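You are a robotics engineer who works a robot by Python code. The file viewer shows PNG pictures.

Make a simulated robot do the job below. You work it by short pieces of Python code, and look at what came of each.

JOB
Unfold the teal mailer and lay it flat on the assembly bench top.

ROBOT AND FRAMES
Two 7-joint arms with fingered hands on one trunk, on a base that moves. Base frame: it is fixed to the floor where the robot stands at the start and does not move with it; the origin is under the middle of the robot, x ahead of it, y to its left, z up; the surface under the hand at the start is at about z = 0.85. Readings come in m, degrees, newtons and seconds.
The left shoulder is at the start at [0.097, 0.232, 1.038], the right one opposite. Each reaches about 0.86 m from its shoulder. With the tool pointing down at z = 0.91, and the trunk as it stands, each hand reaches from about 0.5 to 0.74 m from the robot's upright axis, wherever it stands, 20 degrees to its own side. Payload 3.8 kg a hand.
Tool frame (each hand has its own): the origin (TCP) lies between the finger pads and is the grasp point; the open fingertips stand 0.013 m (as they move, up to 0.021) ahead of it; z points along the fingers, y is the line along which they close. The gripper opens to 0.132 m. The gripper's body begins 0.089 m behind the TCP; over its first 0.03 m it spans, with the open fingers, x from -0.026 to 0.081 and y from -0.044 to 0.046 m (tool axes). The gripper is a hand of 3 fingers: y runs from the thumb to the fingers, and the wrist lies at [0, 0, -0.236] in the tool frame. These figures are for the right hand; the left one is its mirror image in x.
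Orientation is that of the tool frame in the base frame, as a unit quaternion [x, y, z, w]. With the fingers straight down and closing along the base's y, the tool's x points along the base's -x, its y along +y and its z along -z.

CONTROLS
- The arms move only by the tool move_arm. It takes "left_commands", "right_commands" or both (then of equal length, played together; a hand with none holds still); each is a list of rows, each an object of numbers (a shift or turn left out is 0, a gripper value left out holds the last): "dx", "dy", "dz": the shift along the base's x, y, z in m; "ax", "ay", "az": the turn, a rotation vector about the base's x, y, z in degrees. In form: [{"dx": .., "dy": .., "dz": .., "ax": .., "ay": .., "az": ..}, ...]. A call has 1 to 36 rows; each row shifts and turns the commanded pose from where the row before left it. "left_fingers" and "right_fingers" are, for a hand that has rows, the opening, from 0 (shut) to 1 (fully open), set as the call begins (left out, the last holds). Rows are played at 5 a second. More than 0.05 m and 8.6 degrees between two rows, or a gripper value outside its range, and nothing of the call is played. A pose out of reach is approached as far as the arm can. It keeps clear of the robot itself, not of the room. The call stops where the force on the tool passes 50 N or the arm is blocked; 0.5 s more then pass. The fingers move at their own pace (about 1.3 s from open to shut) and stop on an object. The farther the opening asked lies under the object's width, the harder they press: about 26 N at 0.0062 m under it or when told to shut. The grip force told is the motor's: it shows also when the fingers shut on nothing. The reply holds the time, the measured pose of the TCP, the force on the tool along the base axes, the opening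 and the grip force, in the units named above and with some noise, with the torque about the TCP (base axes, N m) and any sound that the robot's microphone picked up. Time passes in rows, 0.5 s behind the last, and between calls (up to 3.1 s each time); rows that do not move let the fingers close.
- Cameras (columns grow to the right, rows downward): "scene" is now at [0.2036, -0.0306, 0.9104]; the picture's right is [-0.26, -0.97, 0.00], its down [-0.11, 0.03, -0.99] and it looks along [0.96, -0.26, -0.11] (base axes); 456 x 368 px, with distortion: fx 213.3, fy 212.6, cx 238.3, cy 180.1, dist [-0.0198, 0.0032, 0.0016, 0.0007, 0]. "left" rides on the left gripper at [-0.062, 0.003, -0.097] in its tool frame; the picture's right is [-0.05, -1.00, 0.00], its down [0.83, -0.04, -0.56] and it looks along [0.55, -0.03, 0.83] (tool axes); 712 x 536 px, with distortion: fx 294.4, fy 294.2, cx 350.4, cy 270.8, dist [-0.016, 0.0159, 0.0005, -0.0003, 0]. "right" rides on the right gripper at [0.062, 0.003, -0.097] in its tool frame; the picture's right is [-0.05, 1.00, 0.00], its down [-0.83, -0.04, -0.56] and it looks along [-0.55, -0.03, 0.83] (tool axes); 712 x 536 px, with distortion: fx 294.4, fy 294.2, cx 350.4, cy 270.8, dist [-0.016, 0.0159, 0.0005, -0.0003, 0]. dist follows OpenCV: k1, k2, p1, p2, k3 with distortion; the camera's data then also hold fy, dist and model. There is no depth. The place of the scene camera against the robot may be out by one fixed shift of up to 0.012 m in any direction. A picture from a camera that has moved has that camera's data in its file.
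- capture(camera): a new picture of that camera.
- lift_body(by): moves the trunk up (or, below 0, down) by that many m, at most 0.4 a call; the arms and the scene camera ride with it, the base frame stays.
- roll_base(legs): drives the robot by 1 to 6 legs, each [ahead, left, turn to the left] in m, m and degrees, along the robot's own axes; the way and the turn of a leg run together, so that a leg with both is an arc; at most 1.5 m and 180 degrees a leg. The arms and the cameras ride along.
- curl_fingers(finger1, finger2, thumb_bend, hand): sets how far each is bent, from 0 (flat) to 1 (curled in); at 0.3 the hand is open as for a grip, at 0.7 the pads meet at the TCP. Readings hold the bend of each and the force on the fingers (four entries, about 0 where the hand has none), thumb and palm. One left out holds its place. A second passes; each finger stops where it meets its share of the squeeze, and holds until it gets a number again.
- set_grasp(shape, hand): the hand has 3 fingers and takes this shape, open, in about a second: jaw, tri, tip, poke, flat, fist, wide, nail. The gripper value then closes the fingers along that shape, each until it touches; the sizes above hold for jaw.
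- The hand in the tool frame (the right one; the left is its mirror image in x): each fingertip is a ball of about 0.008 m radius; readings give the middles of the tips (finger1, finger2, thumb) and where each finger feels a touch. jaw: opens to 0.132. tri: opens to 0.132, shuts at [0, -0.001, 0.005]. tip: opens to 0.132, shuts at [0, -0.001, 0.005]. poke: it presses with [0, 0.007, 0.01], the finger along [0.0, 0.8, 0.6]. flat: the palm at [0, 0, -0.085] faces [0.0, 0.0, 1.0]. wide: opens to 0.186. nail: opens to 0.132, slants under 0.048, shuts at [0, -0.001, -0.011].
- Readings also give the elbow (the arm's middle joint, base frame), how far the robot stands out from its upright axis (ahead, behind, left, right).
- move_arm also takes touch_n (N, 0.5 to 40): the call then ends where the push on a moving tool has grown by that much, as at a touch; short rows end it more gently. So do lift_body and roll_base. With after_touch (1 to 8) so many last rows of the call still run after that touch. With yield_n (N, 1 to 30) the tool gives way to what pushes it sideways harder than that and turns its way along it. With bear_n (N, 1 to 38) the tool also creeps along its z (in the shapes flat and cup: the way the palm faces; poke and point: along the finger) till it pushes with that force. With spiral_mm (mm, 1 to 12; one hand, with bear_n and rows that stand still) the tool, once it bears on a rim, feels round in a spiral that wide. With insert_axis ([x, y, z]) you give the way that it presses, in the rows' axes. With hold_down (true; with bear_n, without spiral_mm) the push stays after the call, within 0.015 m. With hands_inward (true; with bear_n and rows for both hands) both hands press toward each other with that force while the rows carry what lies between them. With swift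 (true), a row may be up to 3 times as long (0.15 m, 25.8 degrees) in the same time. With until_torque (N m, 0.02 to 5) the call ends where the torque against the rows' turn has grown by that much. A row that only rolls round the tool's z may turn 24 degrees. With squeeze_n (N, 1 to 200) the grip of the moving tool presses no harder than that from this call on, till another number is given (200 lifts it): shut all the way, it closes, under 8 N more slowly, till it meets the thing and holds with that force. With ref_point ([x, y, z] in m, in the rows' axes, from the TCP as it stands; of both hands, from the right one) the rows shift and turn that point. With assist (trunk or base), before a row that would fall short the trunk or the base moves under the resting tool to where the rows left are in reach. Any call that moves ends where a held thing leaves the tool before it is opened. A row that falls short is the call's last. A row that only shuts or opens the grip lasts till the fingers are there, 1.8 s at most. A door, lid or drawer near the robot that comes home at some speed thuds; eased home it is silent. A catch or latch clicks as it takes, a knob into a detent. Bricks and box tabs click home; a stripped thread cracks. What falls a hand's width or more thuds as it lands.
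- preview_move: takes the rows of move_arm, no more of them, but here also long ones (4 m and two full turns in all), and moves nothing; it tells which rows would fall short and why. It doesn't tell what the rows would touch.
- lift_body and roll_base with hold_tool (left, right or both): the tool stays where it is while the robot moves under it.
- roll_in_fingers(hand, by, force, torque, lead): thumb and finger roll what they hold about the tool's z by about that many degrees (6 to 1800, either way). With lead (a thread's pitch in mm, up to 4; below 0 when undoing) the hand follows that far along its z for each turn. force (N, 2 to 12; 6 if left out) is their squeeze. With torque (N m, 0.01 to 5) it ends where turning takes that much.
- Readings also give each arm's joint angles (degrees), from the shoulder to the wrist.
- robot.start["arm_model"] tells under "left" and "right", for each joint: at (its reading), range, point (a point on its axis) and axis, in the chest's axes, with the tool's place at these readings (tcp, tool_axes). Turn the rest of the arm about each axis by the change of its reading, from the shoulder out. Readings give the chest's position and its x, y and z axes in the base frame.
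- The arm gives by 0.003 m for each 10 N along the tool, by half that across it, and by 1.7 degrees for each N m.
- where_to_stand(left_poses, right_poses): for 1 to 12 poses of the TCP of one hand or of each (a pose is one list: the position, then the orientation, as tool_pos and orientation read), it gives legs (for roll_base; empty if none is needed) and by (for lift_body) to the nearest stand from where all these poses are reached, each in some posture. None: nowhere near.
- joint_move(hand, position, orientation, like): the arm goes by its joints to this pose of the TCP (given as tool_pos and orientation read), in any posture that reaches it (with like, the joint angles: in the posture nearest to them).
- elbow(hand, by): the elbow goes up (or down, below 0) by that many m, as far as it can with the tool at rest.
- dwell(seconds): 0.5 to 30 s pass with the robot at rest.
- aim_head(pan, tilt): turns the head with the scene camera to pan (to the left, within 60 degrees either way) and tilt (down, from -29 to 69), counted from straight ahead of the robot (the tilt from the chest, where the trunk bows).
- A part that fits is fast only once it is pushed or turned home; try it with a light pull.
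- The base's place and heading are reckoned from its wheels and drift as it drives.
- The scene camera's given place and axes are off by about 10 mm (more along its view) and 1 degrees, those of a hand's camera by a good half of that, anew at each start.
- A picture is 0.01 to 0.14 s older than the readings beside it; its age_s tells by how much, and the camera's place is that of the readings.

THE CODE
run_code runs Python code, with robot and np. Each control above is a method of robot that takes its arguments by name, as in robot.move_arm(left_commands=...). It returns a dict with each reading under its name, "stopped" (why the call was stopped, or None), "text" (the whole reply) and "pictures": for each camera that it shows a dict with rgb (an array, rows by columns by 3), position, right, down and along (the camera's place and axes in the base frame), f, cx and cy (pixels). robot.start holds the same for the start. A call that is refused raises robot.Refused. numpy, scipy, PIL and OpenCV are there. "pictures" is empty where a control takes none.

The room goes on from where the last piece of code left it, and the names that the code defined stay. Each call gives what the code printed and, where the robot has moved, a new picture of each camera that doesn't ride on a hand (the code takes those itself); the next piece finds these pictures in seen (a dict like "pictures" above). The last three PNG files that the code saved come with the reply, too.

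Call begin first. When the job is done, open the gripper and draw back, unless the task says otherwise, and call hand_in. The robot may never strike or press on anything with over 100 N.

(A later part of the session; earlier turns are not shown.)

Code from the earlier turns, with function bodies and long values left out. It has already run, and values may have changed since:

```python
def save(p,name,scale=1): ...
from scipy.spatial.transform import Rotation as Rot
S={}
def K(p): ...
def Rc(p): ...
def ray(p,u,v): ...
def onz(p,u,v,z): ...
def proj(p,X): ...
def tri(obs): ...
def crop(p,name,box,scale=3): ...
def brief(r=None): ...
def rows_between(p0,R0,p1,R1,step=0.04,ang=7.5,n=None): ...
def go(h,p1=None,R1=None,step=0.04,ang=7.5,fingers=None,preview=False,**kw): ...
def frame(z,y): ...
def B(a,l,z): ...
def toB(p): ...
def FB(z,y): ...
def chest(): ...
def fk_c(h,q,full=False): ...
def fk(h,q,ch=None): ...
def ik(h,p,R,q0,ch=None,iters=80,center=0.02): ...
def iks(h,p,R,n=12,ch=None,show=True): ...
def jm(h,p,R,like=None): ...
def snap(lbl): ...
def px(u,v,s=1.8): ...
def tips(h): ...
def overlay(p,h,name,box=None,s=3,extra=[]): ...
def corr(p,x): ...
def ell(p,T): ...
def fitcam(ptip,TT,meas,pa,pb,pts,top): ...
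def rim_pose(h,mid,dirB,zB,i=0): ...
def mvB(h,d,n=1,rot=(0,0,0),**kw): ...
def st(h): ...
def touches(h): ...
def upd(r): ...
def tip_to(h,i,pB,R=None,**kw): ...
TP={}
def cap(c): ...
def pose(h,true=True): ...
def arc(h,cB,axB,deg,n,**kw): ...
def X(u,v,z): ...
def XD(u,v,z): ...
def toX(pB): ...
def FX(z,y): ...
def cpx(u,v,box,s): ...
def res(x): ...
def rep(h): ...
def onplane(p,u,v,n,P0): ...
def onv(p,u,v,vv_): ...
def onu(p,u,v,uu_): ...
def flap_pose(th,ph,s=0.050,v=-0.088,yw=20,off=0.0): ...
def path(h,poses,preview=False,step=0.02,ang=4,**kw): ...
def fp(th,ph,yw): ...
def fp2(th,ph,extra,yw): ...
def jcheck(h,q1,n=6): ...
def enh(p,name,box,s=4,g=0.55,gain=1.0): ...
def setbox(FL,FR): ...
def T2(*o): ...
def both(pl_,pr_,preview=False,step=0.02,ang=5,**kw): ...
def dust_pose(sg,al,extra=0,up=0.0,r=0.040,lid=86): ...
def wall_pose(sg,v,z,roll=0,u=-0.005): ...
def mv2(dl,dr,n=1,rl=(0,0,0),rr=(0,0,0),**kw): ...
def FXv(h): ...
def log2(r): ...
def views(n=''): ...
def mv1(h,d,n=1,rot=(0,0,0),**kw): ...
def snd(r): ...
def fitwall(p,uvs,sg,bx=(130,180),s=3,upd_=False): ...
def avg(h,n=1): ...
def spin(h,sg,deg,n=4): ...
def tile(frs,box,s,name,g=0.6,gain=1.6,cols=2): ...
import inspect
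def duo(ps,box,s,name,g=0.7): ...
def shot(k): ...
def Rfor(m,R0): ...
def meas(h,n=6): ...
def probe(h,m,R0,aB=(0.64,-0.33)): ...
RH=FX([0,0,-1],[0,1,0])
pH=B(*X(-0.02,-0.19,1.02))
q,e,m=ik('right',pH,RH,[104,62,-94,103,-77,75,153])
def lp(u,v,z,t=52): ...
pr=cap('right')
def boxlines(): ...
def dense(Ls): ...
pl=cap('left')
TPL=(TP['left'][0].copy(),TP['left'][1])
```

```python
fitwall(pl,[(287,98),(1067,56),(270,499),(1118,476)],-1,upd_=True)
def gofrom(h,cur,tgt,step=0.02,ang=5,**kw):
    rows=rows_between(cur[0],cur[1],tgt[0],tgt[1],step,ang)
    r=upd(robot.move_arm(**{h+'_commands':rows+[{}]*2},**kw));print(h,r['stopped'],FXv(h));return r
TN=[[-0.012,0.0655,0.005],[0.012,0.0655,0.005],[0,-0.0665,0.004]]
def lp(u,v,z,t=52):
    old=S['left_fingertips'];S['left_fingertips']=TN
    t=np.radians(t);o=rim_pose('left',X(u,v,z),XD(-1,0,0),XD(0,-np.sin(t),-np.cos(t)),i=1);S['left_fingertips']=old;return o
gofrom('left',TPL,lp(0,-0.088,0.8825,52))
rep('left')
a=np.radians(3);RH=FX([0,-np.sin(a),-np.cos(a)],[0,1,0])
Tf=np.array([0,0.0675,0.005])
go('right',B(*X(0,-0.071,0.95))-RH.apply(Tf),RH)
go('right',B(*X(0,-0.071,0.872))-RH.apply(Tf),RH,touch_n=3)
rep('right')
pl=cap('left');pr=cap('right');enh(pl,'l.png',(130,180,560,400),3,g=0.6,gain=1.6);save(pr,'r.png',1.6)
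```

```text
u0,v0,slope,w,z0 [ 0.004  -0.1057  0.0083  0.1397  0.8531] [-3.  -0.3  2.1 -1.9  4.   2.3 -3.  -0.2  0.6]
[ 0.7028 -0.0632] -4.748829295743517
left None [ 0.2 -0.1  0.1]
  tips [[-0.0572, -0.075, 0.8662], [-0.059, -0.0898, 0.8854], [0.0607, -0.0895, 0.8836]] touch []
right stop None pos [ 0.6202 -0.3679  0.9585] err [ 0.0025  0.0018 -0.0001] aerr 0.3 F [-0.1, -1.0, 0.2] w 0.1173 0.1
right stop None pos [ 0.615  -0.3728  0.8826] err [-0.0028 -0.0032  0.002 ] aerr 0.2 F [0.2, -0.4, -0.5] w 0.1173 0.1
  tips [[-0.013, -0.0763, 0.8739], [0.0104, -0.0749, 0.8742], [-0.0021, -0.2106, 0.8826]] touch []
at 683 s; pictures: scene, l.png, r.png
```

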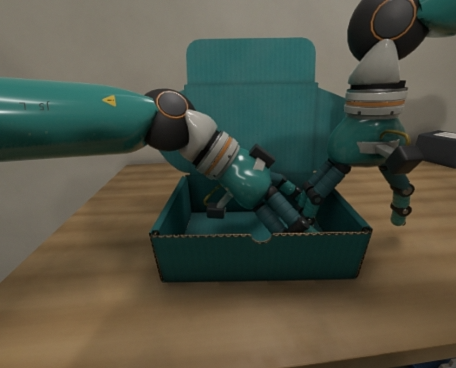

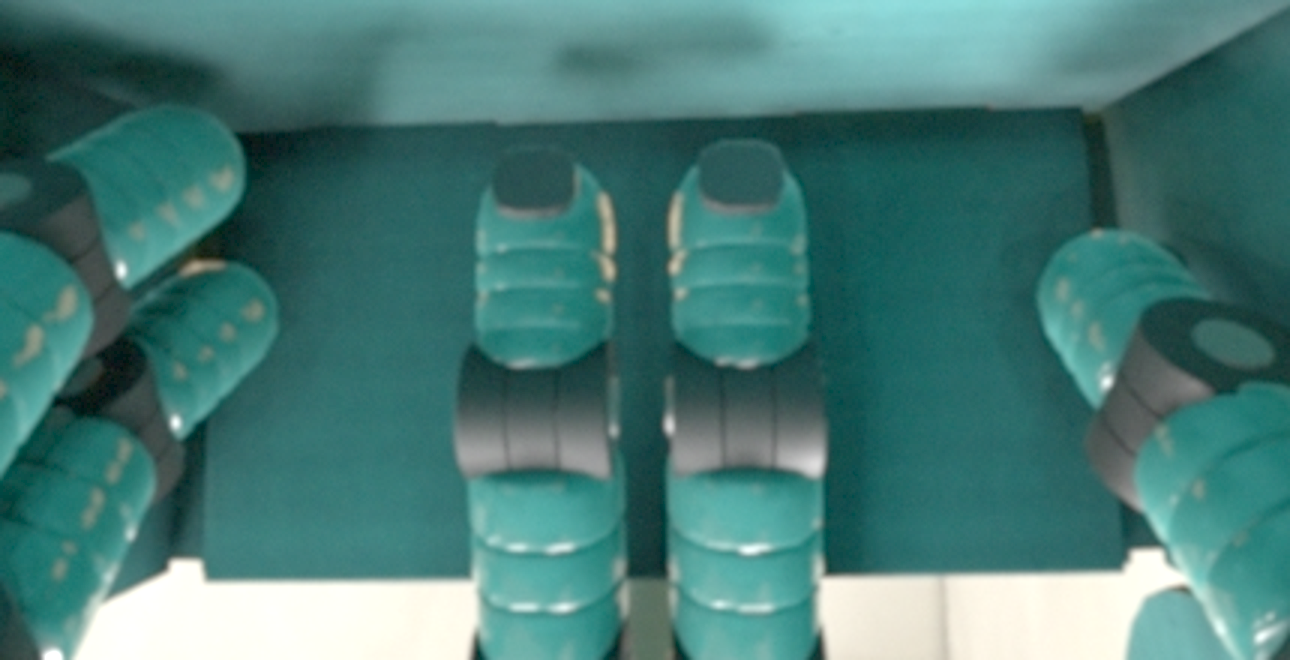

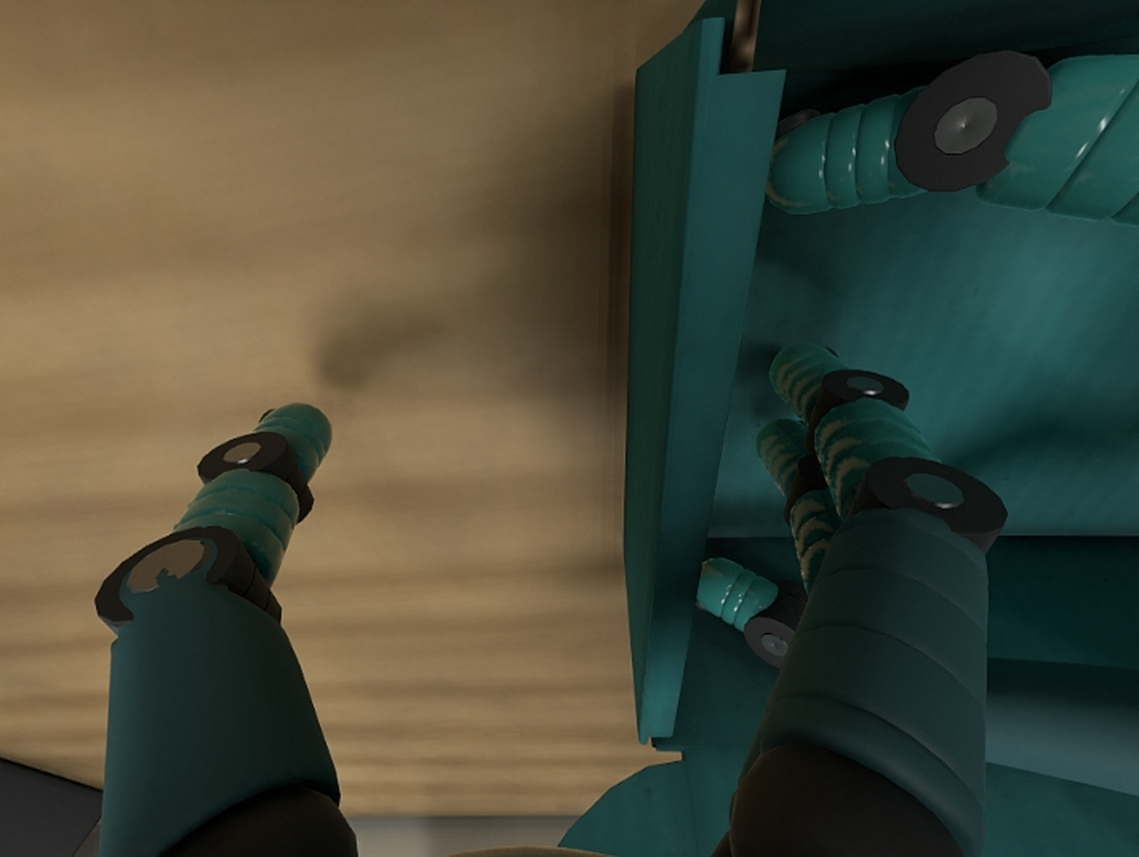

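```python
def lg(h,r=None):
    t=touches(h);p,R=TP[h];T=np.array(S[h+'_fingertips']);tc=S.get(h+'_touch') or [None]*3
    print(h[0],'F',FXv(h),'ff',S[h+'_finger forces'],'w',S[h+'_grip_width'],'tc-T(box mm)',[None if (c is None or isinstance(c,str)) else np.round(1000*(toX(toB(R.apply(np.array(c)-a))+X(0,0,0))-[0,0,0]),1).tolist() for c,a in zip(tc,T)],S['stopped'] or '',snd(r) if r else '')
mv1('right',(0,0.003,-0.009))
for k in range(10):
    r=mv1('right',(0,0,-0.0015))
    if FXv('right')[2]>11:break
lg('right');rep('right')
r=upd(robot.move_arm(left_commands=[{}]*4,left_fingers=0.885));lg('left');rep('left')
r=mv1('left',(0,-0.005,0));lg('left')
for k in range(8):
    r=mv1('left',(0,-0.001,0));lg('left')
    if FXv('left')[1]>2.5:break
rep('left')
pl=cap('left');pr=cap('right');enh(pl,'l.png',(100,180,600,420),2.6,g=0.6,gain=1.6);enh(pr,'r.png',(400,0,712,480),2.2,g=0.6,gain=1.6)
```

```text
r F [-1.1 -3.4 11.4] ff [11.1, 0.6, 0.2, 0.0, 0.0, 0.1] w 0.1183 tc-T(box mm) [[-1.6, 5.0, -7.4], [-2.4, 2.6, -8.0], None]  
  tips [[-0.0121, -0.0703, 0.8617], [0.0114, -0.0711, 0.8607], [-0.0004, -0.2073, 0.8658]] touch [[-0.0136, -0.0652, 0.8542], [0.0091, -0.0685, 0.8527], None]
l F [-2.1  0.6  0.2] ff [0.3, 2.3, 0.0, 0.0, 5.5, 0.0] w 0.115 tc-T(box mm) [[-10.6, 17.9, 13.3], [-10.1, 15.7, 12.4], [10.8, 15.9, 10.7]]  
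  tips [[-0.0653, -0.0754, 0.8642], [-0.0672, -0.0884, 0.8832], [0.064, -0.0889, 0.884]] touch [[-0.0759, -0.0576, 0.8775], [-0.0773, -0.0727, 0.8956], [0.0748, -0.073, 0.8947]]
l F [-4.7  5.3  0.8] ff [0.5, 4.7, 0.0, 0.1, 9.6, 0.0] w 0.1166 tc-T(box mm) [[-10.0, 18.1, 13.9], [-10.1, 18.0, 13.4], [10.9, 15.5, 11.3]]  
l F [-5.   6.6  2.8] ff [1.8, 6.1, 0.1, 0.0, 13.0, 0.0] w 0.1147 tc-T(box mm) [[-10.2, 17.2, 13.0], [-11.3, 18.4, 13.7], [10.8, 16.1, 11.4]]  
  tips [[-0.064, -0.0774, 0.8648], [-0.0657, -0.0933, 0.8825], [0.0647, -0.0913, 0.8842]] touch [[-0.0742, -0.0602, 0.8777], [-0.077, -0.0749, 0.8962], [0.0754, -0.0752, 0.8956]]
at 692 s; pictures: scene, l.png, r.png
```

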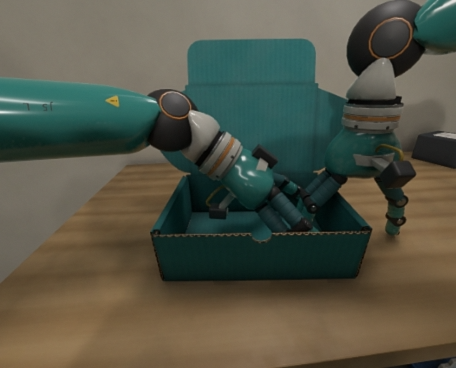

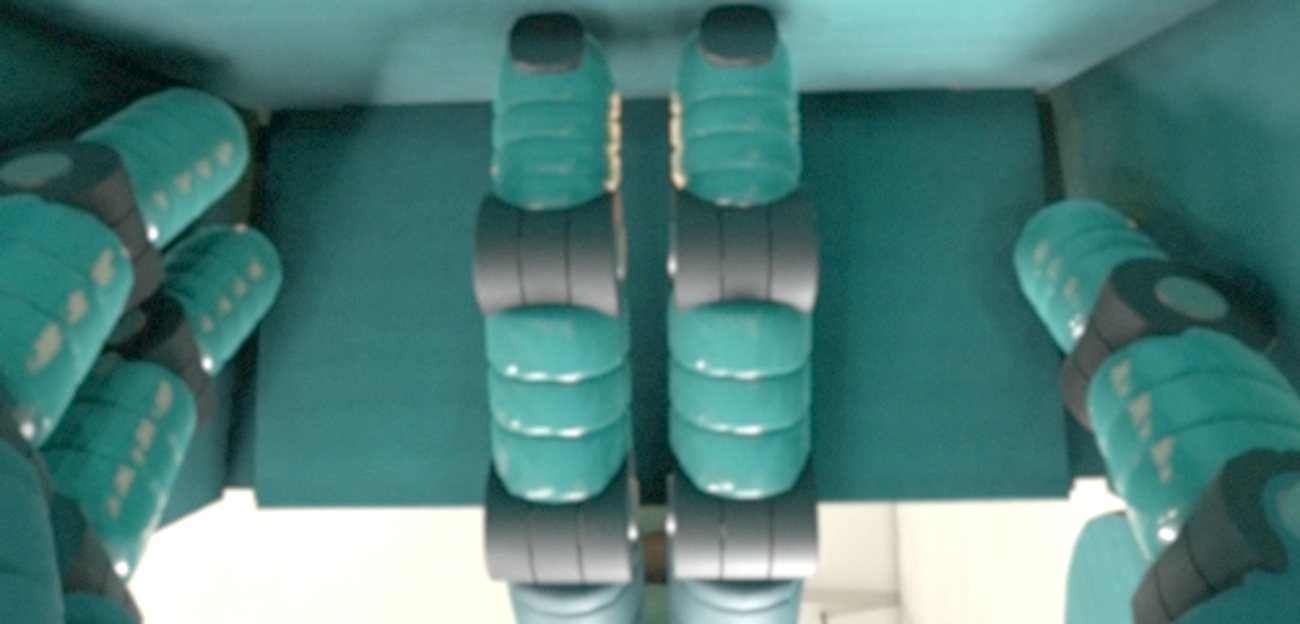

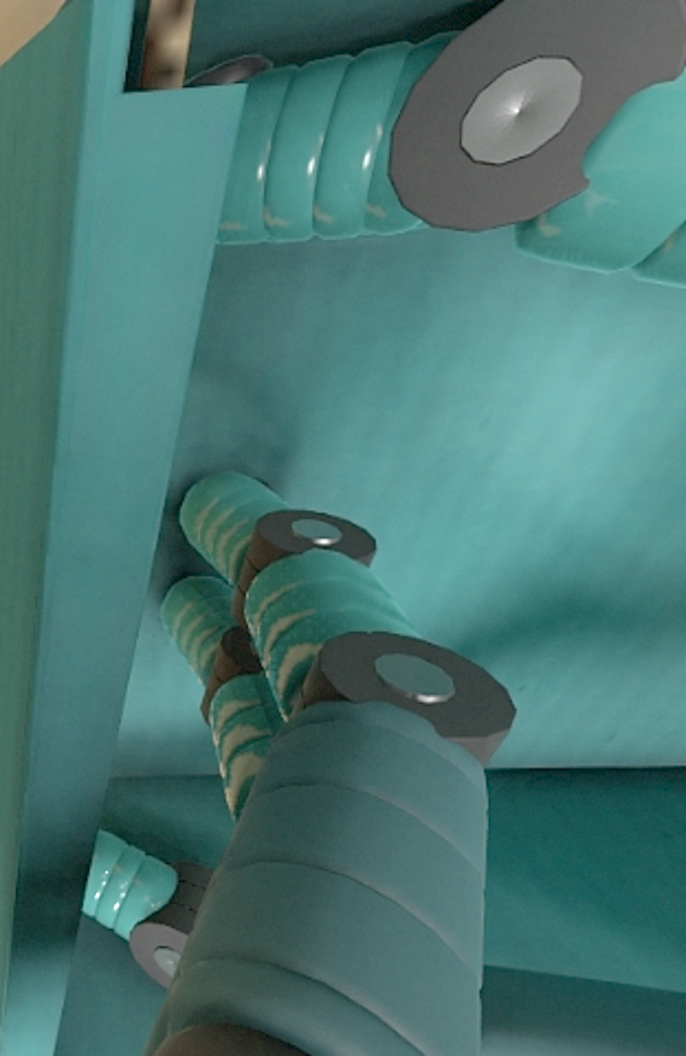

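```python
r=upd(robot.move_arm(left_commands=[{}]*4,left_fingers=0.83));lg('left');rep('left')
r=mv1('left',(-0.001,-0.001,0));lg('left')
for k in range(8):
    r=mv1('left',(0,-0.001,0));lg('left')
    if FXv('left')[1]>1.5:break
rep('left')
pl=cap('left');pr=cap('right');enh(pl,'l.png',(100,180,600,420),2.6,g=0.6,gain=1.6)
```

```text
l F [-2.7  3.8  1.4] ff [0.1, 0.0, 0.0, 0.0, 0.0, 0.1] w 0.1016 tc-T(box mm) [None, None, None] stopped in row 2 (left hand): the held thing left the tool; the commanded pose is now the measured one 
  tips [[-0.0583, -0.0804, 0.8667], [-0.0607, -0.0946, 0.8846], [0.0654, -0.0951, 0.8851]] touch []
l F [ 0.2 -0.1  0.1] ff [0.1, 0.0, 0.0, 0.0, 0.0, 0.0] w 0.108 tc-T(box mm) [None, None, None]  
l F [ 0.2 -0.  -0.1] ff [0.0, 0.3, 0.0, 0.1, 0.0, 0.0] w 0.108 tc-T(box mm) [None, None, None]  
l F [0.7 0.3 0. ] ff [0.0, 0.1, 0.1, 0.1, 0.1, 0.0] w 0.108 tc-T(box mm) [None, None, None]  
l F [-0.2  0.3 -0.3] ff [0.0, 0.0, 0.0, 0.0, 0.2, 0.0] w 0.1083 tc-T(box mm) [None, None, None]  
l F [-0.   0.2  0.2] ff [0.0, 0.4, 0.1, 0.0, 0.3, 0.0] w 0.1086 tc-T(box mm) [None, [-4.2, -8.2, -1.8], None]  
l F [0.4 0.7 0.2] ff [0.0, 0.0, 0.1, 0.1, 0.4, 0.1] w 0.111 tc-T(box mm) [None, None, [0.2, -9.4, -0.1]]  
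l F [ 0.2  0.1 -0.1] ff [0.0, 0.1, 0.0, 0.0, 0.0, 0.0] w 0.1088 tc-T(box mm) [None, None, None]  
l F [ 0.3 -0.1 -0. ] ff [0.1, 0.1, 0.0, 0.0, 0.0, 0.0] w 0.1088 tc-T(box mm) [None, None, None]  
l F [-0.1  0.8  0.1] ff [0.0, 0.0, 0.0, 0.0, 0.7, 0.0] w 0.1096 tc-T(box mm) [None, None, [-0.3, -6.7, 0.3]]  
  tips [[-0.0621, -0.09, 0.8643], [-0.0637, -0.1044, 0.8825], [0.064, -0.1054, 0.8824]] touch [None, None, [0.0637, -0.112, 0.8827]]
at 702 s; pictures: scene, l.png
```

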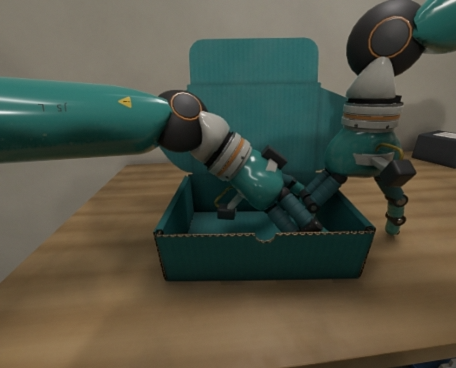

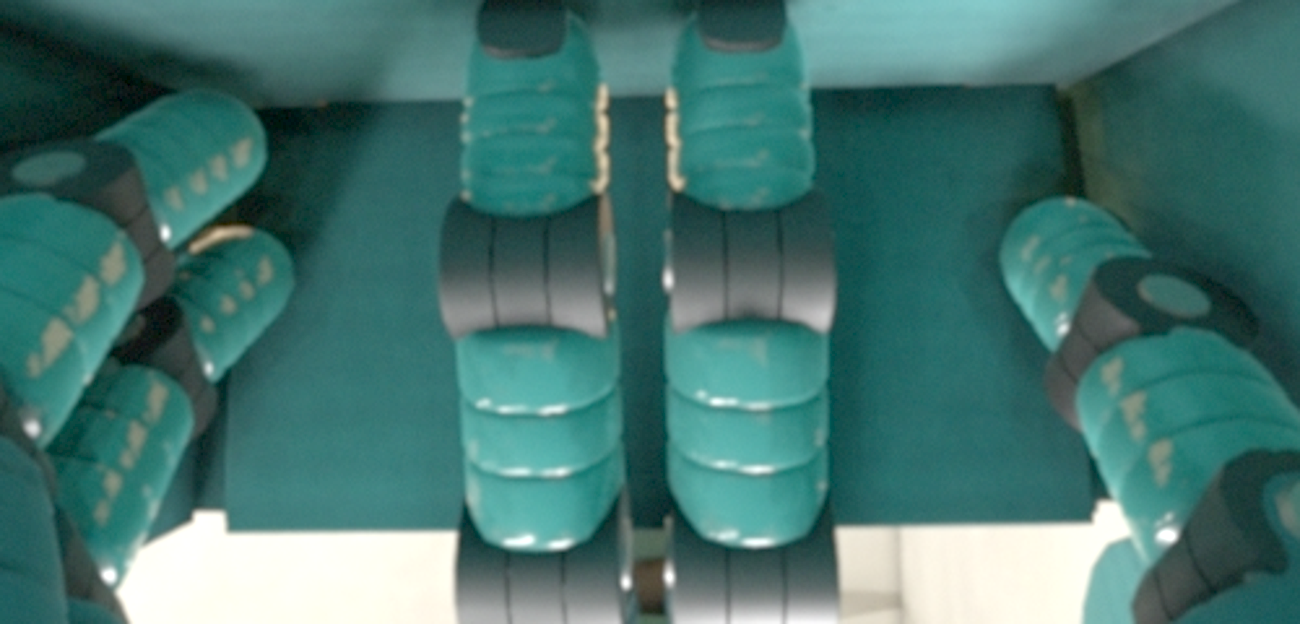

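```python
r=mv1('right',(0,-0.004,0),rot=(0,1.0,0));lg('right')
for k in range(12):
    r=mv1('right',(0,0,-0.0015))
    if FXv('right')[2]>20:break
lg('right');rep('right')
r=mv1('left',(0,-0.001,0));lg('left')
r=upd(robot.move_arm(left_commands=[{}]*4,left_fingers=0.875));lg('left');rep('left')
for k in range(4):
    r=mv1('left',(0,-0.001,0));lg('left')
    if FXv('left')[1]>6:break
rep('left')
pl=cap('left');pr=cap('right');enh(pl,'l.png',(100,180,600,420),2.6,g=0.6,gain=1.6);enh(pr,'r.png',(400,0,712,480),2.2,g=0.6,gain=1.6)
```

```text
r F [-0.   0.7  0.9] ff [0.1, 0.9, 0.1, 0.0, 0.0, 0.0] w 0.1184 tc-T(box mm) [None, [2.8, 3.7, -8.2], None]  
r F [-4.1 -5.4 20.3] ff [1.0, 18.6, 0.0, 0.1, 0.6, 0.0] w 0.1191 tc-T(box mm) [[1.8, 3.0, -7.6], [-0.1, 5.7, -7.0], [2.0, -2.6, -9.4]]  
  tips [[-0.0114, -0.0747, 0.8629], [0.0124, -0.0742, 0.8623], [-0.0001, -0.2107, 0.8606]] touch [[-0.0096, -0.0717, 0.8552], [0.0124, -0.0686, 0.8553], [0.0019, -0.2133, 0.8512]]
l F [0.6 2.7 0.3] ff [0.1, 2.1, 0.0, 0.0, 1.3, 0.1] w 0.1097 tc-T(box mm) [None, [-5.1, -9.2, -1.7], [1.9, -8.4, 0.6]]  
l F [-0.7  2.7  0.4] ff [0.4, 1.8, 0.0, 0.1, 4.4, 0.1] w 0.1157 tc-T(box mm) [[-9.7, 16.3, 12.5], [-10.7, 18.6, 13.8], [2.9, -4.8, -1.1]]  
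  tips [[-0.0639, -0.0898, 0.8636], [-0.0662, -0.1053, 0.8814], [0.0658, -0.1052, 0.882]] touch [[-0.0736, -0.0735, 0.8761], [-0.0768, -0.0867, 0.8953], [0.0687, -0.11, 0.8809]]
l F [0.  3.  0.1] ff [1.6, 4.3, 0.0, 0.0, 6.8, 0.0] w 0.1129 tc-T(box mm) [[-11.8, 16.7, 13.0], [-10.9, 18.2, 11.7], [11.8, 16.8, 12.3]]  
l F [-0.4  5.3  0.9] ff [2.0, 4.6, 0.0, 0.1, 8.4, 0.0] w 0.1175 tc-T(box mm) [[-10.1, 16.6, 12.7], [-7.7, 16.6, 12.4], [4.9, -1.2, -1.8]]  
l F [2.1 4.9 0.6] ff [0.0, 1.3, 0.0, 0.1, 3.1, 0.0] w 0.1129 tc-T(box mm) [None, [-0.1, -7.0, 0.2], [-0.2, -8.1, -1.3]]  
l F [-0.6  6.3  0.4] ff [0.0, 2.0, 0.1, 0.1, 5.1, 0.0] w 0.1133 tc-T(box mm) [None, [-11.9, 17.4, 12.0], [2.5, -8.2, 0.3]]  
  tips [[-0.0627, -0.0945, 0.8638], [-0.064, -0.1081, 0.8838], [0.0649, -0.1079, 0.8822]] touch [None, [-0.076, -0.0907, 0.8959], [0.0675, -0.1162, 0.8825]]
at 717 s; pictures: scene, l.png, r.png
```

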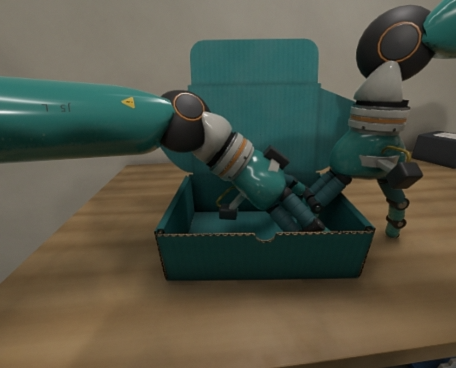

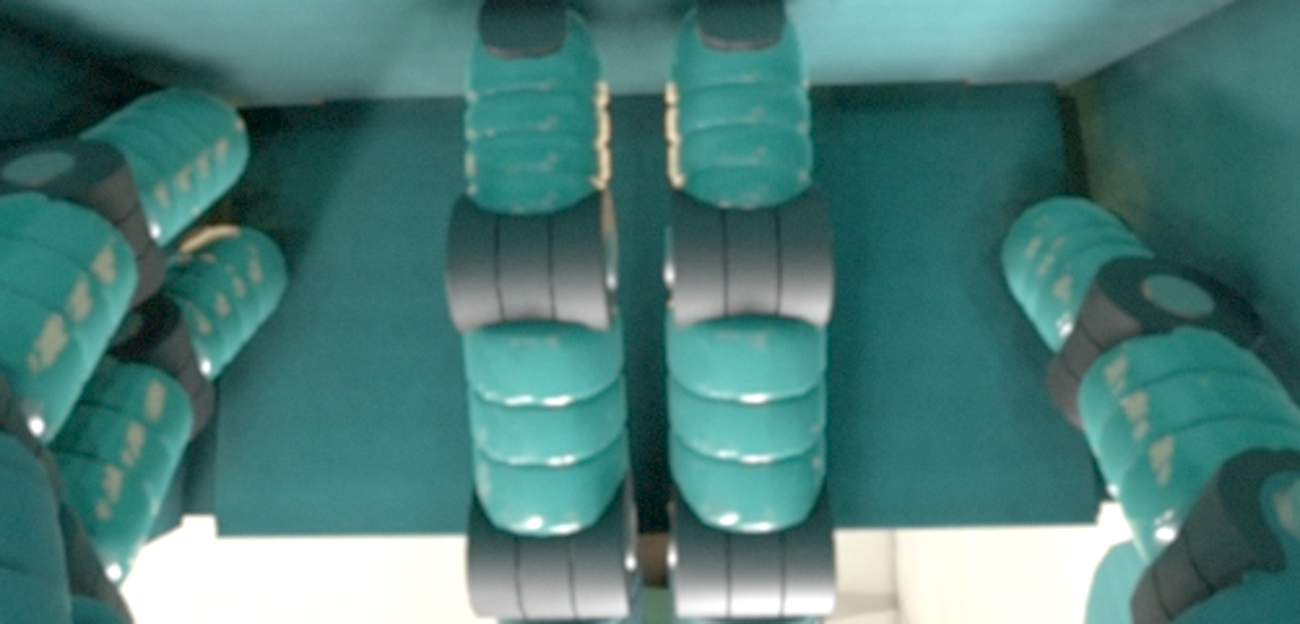

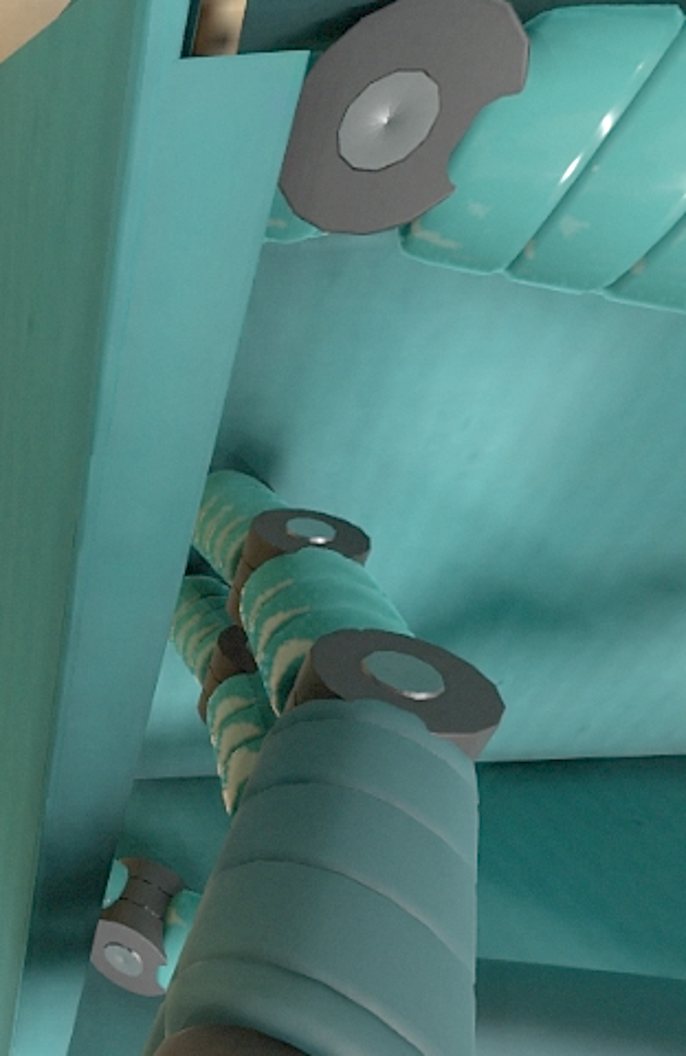

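```python
r=upd(robot.move_arm(left_commands=[{}]*4,left_fingers=0.80));lg('left',r)
r=upd(robot.move_arm(left_commands=[{}]*4,left_fingers=0.55));lg('left',r);rep('left')
print(S['left_grip_force'],S['left_bend'],S['left_fingertips'],S['left_moment']);lg('right')
pl=cap('left');enh(pl,'l.png',(100,180,600,420),2.6,g=0.6,gain=1.6)
```

```text
l F [2.5 5.  0.1] ff [0.0, 2.1, 0.1, 0.1, 5.6, 0.0] w 0.1093 tc-T(box mm) [None, [-0.9, -6.7, -1.4], [2.8, -9.8, -0.7]]  []
l F [4.5 4.2 0.2] ff [0.0, 14.1, 0.0, 0.0, 21.7, 0.0] w 0.0894 tc-T(box mm) [None, [-5.0, -6.7, -3.2], [5.1, -8.4, 1.1]]  []
  tips [[-0.0338, -0.0956, 0.8635], [-0.0642, -0.1062, 0.8825], [0.0626, -0.1057, 0.8821]] touch [None, [-0.0692, -0.1129, 0.8793], [0.0677, -0.114, 0.8832]]
26.4 [0.5, 0.34, 0.44] [[-0.0123, 0.0387, 0.0084], [0.0118, 0.067, 0.0051], [-0.0001, -0.0592, 0.0053]] [0.0, 0.03, 0.2]
r F [-4.3 -5.1 19.4] ff [6.4, 13.2, 0.0, 0.1, 0.1, 0.0] w 0.1181 tc-T(box mm) [[3.1, 7.2, -6.8], [1.9, 4.8, -7.4], None]
at 719 s; pictures: scene, l.png
```

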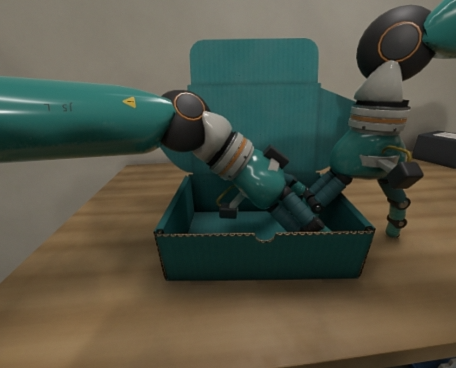

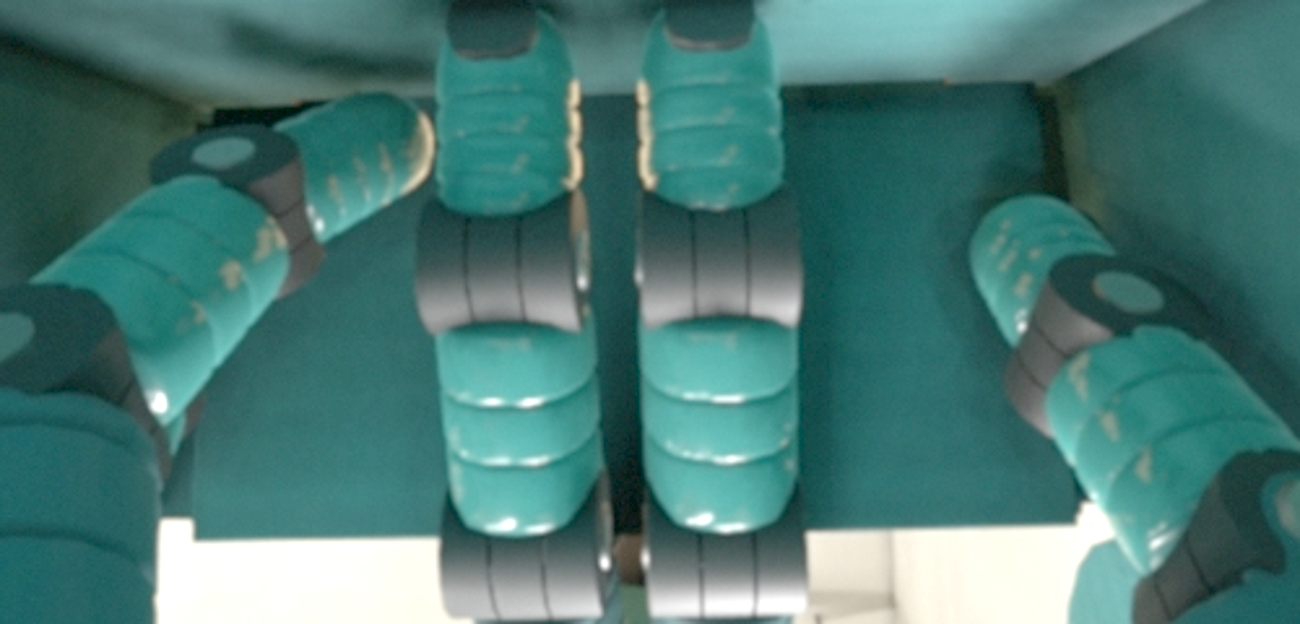

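```python
r=mv1('right',(0.001,0.002,0));
for k in range(8):
    r=mv1('right',(0,0,-0.0015))
    if FXv('right')[2]>31:break
lg('right',r)
for k in range(4):
    r=mv1('left',(0.002,0,0));lg('left',r);print('   ',S['left_fingertips'][1:],S['left_bend'])
    if r['stopped'] or FXv('left')[0]<-6:break
lg('right')
```

```text
r F [-5.8 -7.1 31.1] ff [2.0, 23.6, 0.0, 0.0, 6.0, 0.0] w 0.1185 tc-T(box mm) [[0.1, 4.1, -5.9], [0.3, 5.7, -6.7], [0.5, -6.5, -8.7]]  []
l F [ 4.2  2.8 -0.1] ff [0.1, 15.0, 0.0, 0.0, 19.9, 0.0] w 0.0889 tc-T(box mm) [None, [-4.6, -6.6, -3.3], [4.7, -9.6, -0.5]]  []
    [[0.0121, 0.068, 0.0051], [-0.0001, -0.0592, 0.0053]] [0.5, 0.34, 0.44]
l F [ 1.6  3.7 -0.1] ff [0.0, 16.1, 0.0, 0.1, 19.2, 0.2] w 0.0884 tc-T(box mm) [None, [-4.4, -6.5, -3.1], [4.8, -8.8, -0.6]]  []
    [[0.0121, 0.0692, 0.0052], [0.0003, -0.0575, 0.0049]] [0.5, 0.33, 0.44]
l F [ 0.3  4.1 -0.5] ff [0.0, 16.5, 0.0, 0.0, 18.7, 0.1] w 0.0884 tc-T(box mm) [None, [-5.3, -6.8, -3.5], [5.3, -10.7, -0.1]]  []
    [[0.012, 0.069, 0.0037], [-0.0004, -0.0565, 0.0044]] [0.5, 0.33, 0.44]
l F [-1.4  4.4  0.1] ff [0.1, 17.5, 0.0, 0.0, 19.1, 0.0] w 0.0883 tc-T(box mm) [None, [-3.7, -6.1, -3.8], [3.9, -9.9, -0.9]]  []
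    [[0.0124, 0.0721, 0.0038], [-0.0004, -0.0559, 0.0049]] [0.5, 0.32, 0.44]
r F [-3.7 -7.  28.6] ff [3.8, 20.3, 0.1, 0.1, 5.2, 0.0] w 0.1189 tc-T(box mm) [[0.9, 5.1, -6.1], [0.2, 5.2, -7.4], [0.7, -5.2, -9.4]]
at 726 s; pictures: scene
```

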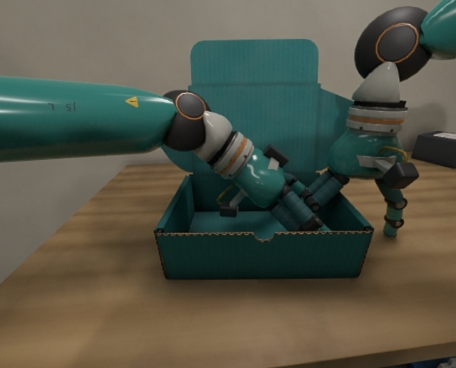

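```python
r=mv1('right',(0,-0.002,0.003),rot=(-2.5,-0.3,0));lg('right')
for k in range(8):
    if FXv('right')[2]>31:break
    r=mv1('right',(0,0,-0.0015))
lg('right',r)
frames=[cap('left')]
def pull(h,d,n=1):
    v=B(*XD(*d))/n
    return upd(robot.move_arm(**{h+'_commands':[dict(dx=v[0],dy=v[1],dz=v[2])]*n}))
for k in range(8):
    r=pull('left',(0,0.0025,0.0004));print(k,toX(toB(S['left_wrist_force'])+X(0,0,0)).round(1),S['left_finger forces'],S['left_grip_width'],'R',toX(toB(S['right_wrist_force'])+X(0,0,0)).round(1),r['stopped'],snd(r))
    frames.append(cap('left'))
    if r['stopped'] or snd(r) or S['left_finger forces'][4]<3:break
tile(frames[-4:],(100,180,600,420),1.4,'l.png')
```

```text
r F [-3.  -3.8 23.5] ff [11.9, 11.0, 0.0, 0.0, 0.1, 0.0] w 0.1191 tc-T(box mm) [[-0.1, 4.1, -9.1], [-1.7, 6.7, -7.9], None]  
r F [-4.5 -4.  31.5] ff [19.4, 11.9, 0.0, 0.1, 0.1, 0.0] w 0.1185 tc-T(box mm) [[-0.2, 4.7, -7.6], [-1.3, 4.9, -6.3], None]  []
0 [-3.   1.5 -0.4] [0.0, 18.0, 0.1, 0.1, 20.1, 0.0] 0.0883 R [-4.6 -3.2 30.5] None []
1 [-1.4 -3.2 -3.5] [0.0, 18.0, 0.0, 0.0, 20.8, 0.0] 0.0883 R [-4.9 -3.2 28.9] None []
2 [-0.8 -5.9 -5.8] [0.1, 17.6, 0.0, 0.0, 20.8, 0.0] 0.0883 R [-4.3 -2.3 29. ] None []
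3 [ 2.2 -7.4 -6.2] [0.0, 16.2, 0.0, 0.0, 20.9, 0.0] 0.0884 R [-5.3 -1.2 28.4] None []
4 [ 3.2 -7.2 -8.7] [0.0, 15.5, 0.0, 0.0, 20.1, 0.0] 0.0884 R [-3.   0.7 27.7] None []
5 [ 2.7 -8.9 -7.8] [0.0, 15.5, 0.0, 0.0, 19.9, 0.0] 0.0884 R [-3.8  3.3 26.9] None []
6 [ 0.4 -5.1 -2.8] [0.0, 0.0, 0.0, 0.1, 0.1, 0.0] 0.0304 R [-1.   4.9  3.6] stopped in row 1 (left hand): the held thing left the tool; the commanded pose is now the measured one []
at 734 s; pictures: scene, l.png
```

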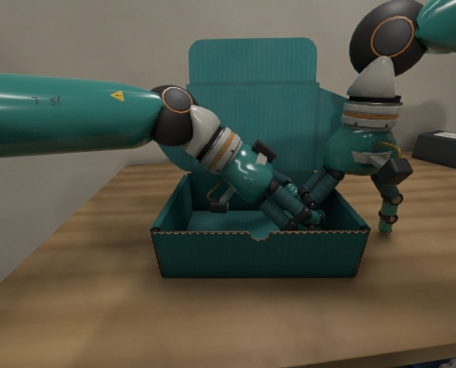

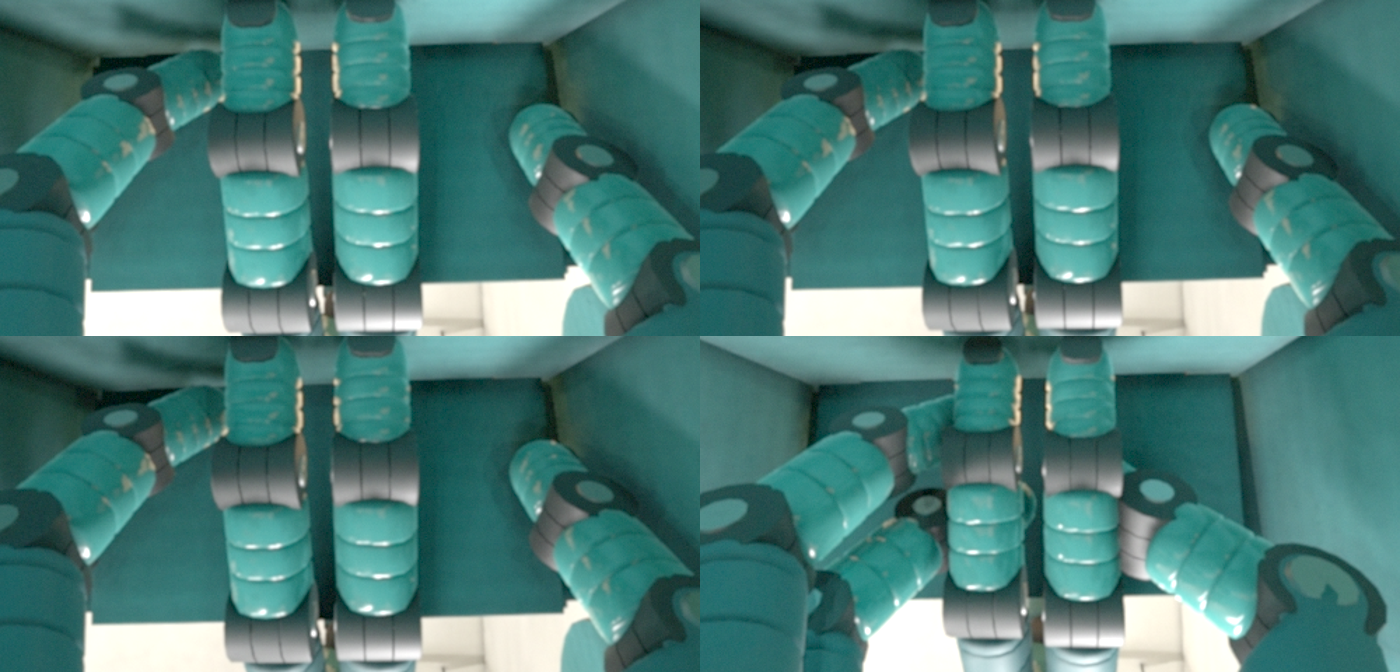

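```python
r=upd(robot.move_arm(left_commands=[{}]*6,left_fingers=0.80));lg('left',r);rep('left');lg('right');rep('right')
r=mv1('left',(0,0.006,0.001));lg('left')
pl=cap('left');TPL=(TP['left'][0].copy(),TP['left'][1])
enh(pl,'l.png',(130,180,560,400),3,g=0.6,gain=1.6)
```

```text
l F [-0.5 -0.   0. ] ff [0.0, 0.3, 0.0, 0.2, 0.0, 0.0] w 0.1062 tc-T(box mm) [None, None, None]  []
  tips [[-0.0485, -0.0737, 0.8685], [-0.0512, -0.0882, 0.8875], [0.0716, -0.0868, 0.8873]] touch []
r F [ 0.3 -0.2  2.1] ff [2.2, 0.7, 0.1, 0.0, 0.0, 0.1] w 0.1178 tc-T(box mm) [[-1.3, 5.6, -7.7], [-2.8, 2.8, -7.7], None]  
  tips [[-0.0073, -0.0679, 0.8622], [0.0167, -0.0676, 0.8618], [0.0049, -0.2025, 0.8618]] touch [[-0.0086, -0.0624, 0.8545], [0.014, -0.0648, 0.8541], None]
l F [ 0.2  0.4 -0.2] ff [0.1, 0.0, 0.0, 0.0, 0.1, 0.0] w 0.1062 tc-T(box mm) [None, None, None]
at 738 s; pictures: scene, l.png
```

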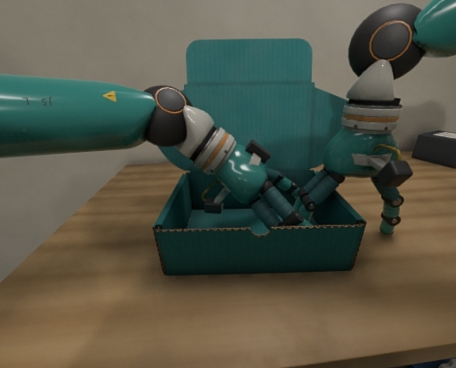

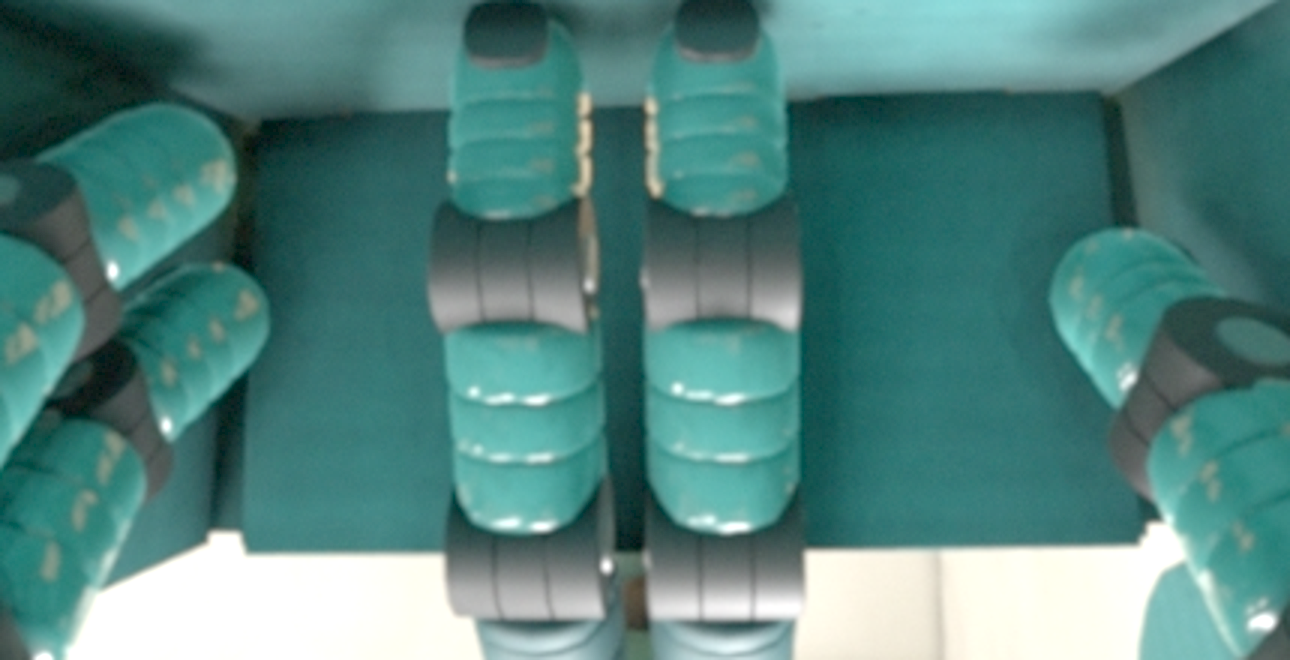

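```python
fitwall(pl,[(258,121),(1103,90),(243,552),(1139,544)],-1,upd_=True)
r=upd(robot.curl_fingers(hand='left',finger1=0.46,finger2=0.42,thumb_bend=0.39));print(S['left_fingertips'],S['left_bend']);lg('left')
def Rg(t,dl,sg=-1,roll=0):
    t=np.radians(t);dl=np.radians(dl);z0=np.array([0,sg*np.sin(t),-np.cos(t)]);y0=np.array([-1.,0,0])
    R=FX(z0*np.cos(dl)+y0*np.sin(dl),y0*np.cos(dl)-z0*np.sin(dl));return R*Rot.from_rotvec([0,0,np.radians(roll)])
RG=Rg(52,5)
for y2,z2,y3,z3 in [(0.058,0.0065,-0.069,0.004)]:
    T=np.array([[-0.012,0.05,0.007],[0.012,y2,z2],[0,y3,z3]])
    print([np.round(toX(toB(RG.apply(a-T[1]))+X(0,0,0)),4) for a in T])
```

```text
u0,v0,slope,w,z0 [ 0.0129 -0.108   0.0114  0.1397  0.8538] [-1.7 -0.1  0.6 -1.8  2.7  1.9 -1.5 -0.   0.6]
[ 0.7144 -0.0646] -4.09547944894431
[[-0.0124, 0.0485, 0.0048], [0.0122, 0.0545, 0.0057], [-0.0004, -0.0603, 0.0045]] [0.46, 0.42, 0.4]
l F [-0.1  0.1 -0. ] ff [0.0, 0.0, 0.1, 0.0, 0.1, 0.0] w 0.0941 tc-T(box mm) [None, None, None]  
[array([ 0.0079,  0.0138, -0.0196]), array([0., 0., 0.]), array([ 0.1267,  0.0006, -0.0147])]
at 739 s; pictures: scene
```

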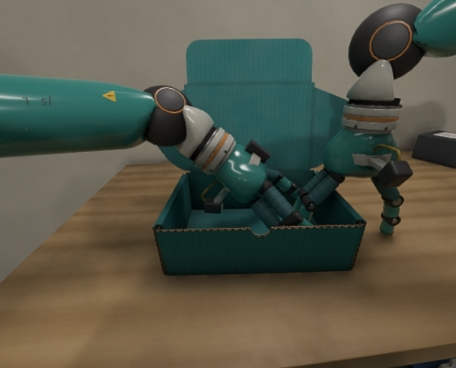

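```python
T2v=np.array([0.012,0.0578,0.0058])
RG=Rg(52,4.6)
gofrom('left',TPL,(B(*X(-0.0615,-0.090,0.8825))-RG.apply(T2v),RG))
r=upd(robot.curl_fingers(hand='left',finger1=0.44,finger2=0.40,thumb_bend=0.36));print(S['left_fingertips'],S['left_bend']);lg('left');rep('left')
r=mv1('right',(0,0,0.002),rot=(-1,0,0))
r=mv1('right',(0.004,-0.002,-0.002))
for k in range(12):
    r=mv1('right',(0,0,-0.0018))
    if FXv('right')[2]>22:break
lg('right');rep('right')
r=mv1('left',(0,-0.004,0));lg('left')
for k in range(8):
    r=mv1('left',(0,-0.001,0));lg('left')
    if FXv('left')[1]>1.5:break
rep('left')
pl=cap('left');enh(pl,'l.png',(100,180,600,420),2.6,g=0.6,gain=1.6)
```

```text
left None [-0.1 -0.   0.4]
[[-0.0118, 0.0508, 0.0051], [0.0113, 0.0577, 0.0056], [-0.0007, -0.0658, 0.0042]] [0.44, 0.4, 0.37]
l F [ 0.1  0.1 -0. ] ff [0.1, 0.1, 0.0, 0.0, 0.1, 0.0] w 0.1019 tc-T(box mm) [None, None, None]  
  tips [[-0.0545, -0.0739, 0.8648], [-0.0615, -0.0881, 0.883], [0.0618, -0.0876, 0.869]] touch []
r F [-2.7 -4.5 22.1] ff [10.6, 7.8, 0.1, 0.0, 4.7, 0.1] w 0.1184 tc-T(box mm) [[-0.5, 5.4, -7.3], [-1.1, 5.2, -7.8], [-2.0, -4.5, -7.4]]  
  tips [[-0.0163, -0.0688, 0.8612], [0.0073, -0.0691, 0.8611], [-0.0046, -0.2058, 0.8584]] touch [[-0.0169, -0.0633, 0.8539], [0.0061, -0.0639, 0.8533], [-0.0065, -0.2104, 0.851]]
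l F [-0.1  0.  -0.1] ff [0.0, 0.0, 0.0, 0.1, 0.0, 0.0] w 0.1013 tc-T(box mm) [None, None, None]  
l F [-0.   0.3 -0. ] ff [0.0, 0.1, 0.0, 0.0, 0.0, 0.0] w 0.1013 tc-T(box mm) [None, None, None]  
l F [ 0.  -0.   0.1] ff [0.1, 0.0, 0.0, 0.0, 0.0, 0.0] w 0.1013 tc-T(box mm) [None, None, None]  
l F [ 0.1  0.3 -0.3] ff [0.0, 0.0, 0.0, 0.0, 0.1, 0.0] w 0.1013 tc-T(box mm) [None, None, None]  
l F [-0.6  0.3  0.4] ff [0.0, 0.1, 0.1, 0.1, 0.4, 0.0] w 0.1057 tc-T(box mm) [None, None, [8.9, 0.9, -1.8]]  
l F [-0.3  0.   0.3] ff [0.0, 0.0, 0.0, 0.0, 0.2, 0.1] w 0.1013 tc-T(box mm) [None, None, None]  
l F [ 0.   0.3 -0.1] ff [0.0, 0.1, 0.1, 0.0, 0.4, 0.0] w 0.1025 tc-T(box mm) [None, None, [6.0, -9.4, -1.5]]  
l F [ 0.2 -0.2  0.1] ff [0.0, 0.0, 0.0, 0.0, 0.4, 0.1] w 0.1024 tc-T(box mm) [None, None, [7.1, -9.8, -2.2]]  
l F [-0.4  1.   0.1] ff [0.0, 0.6, 0.0, 0.0, 0.4, 0.0] w 0.1048 tc-T(box mm) [None, [-4.8, -9.3, -2.4], [-0.7, -8.3, -0.1]]  
  tips [[-0.0561, -0.0848, 0.8635], [-0.0635, -0.099, 0.8829], [0.0637, -0.0982, 0.8686]] touch [None, [-0.0683, -0.1083, 0.8805], [0.063, -0.1065, 0.8685]]
at 756 s; pictures: scene, l.png
```

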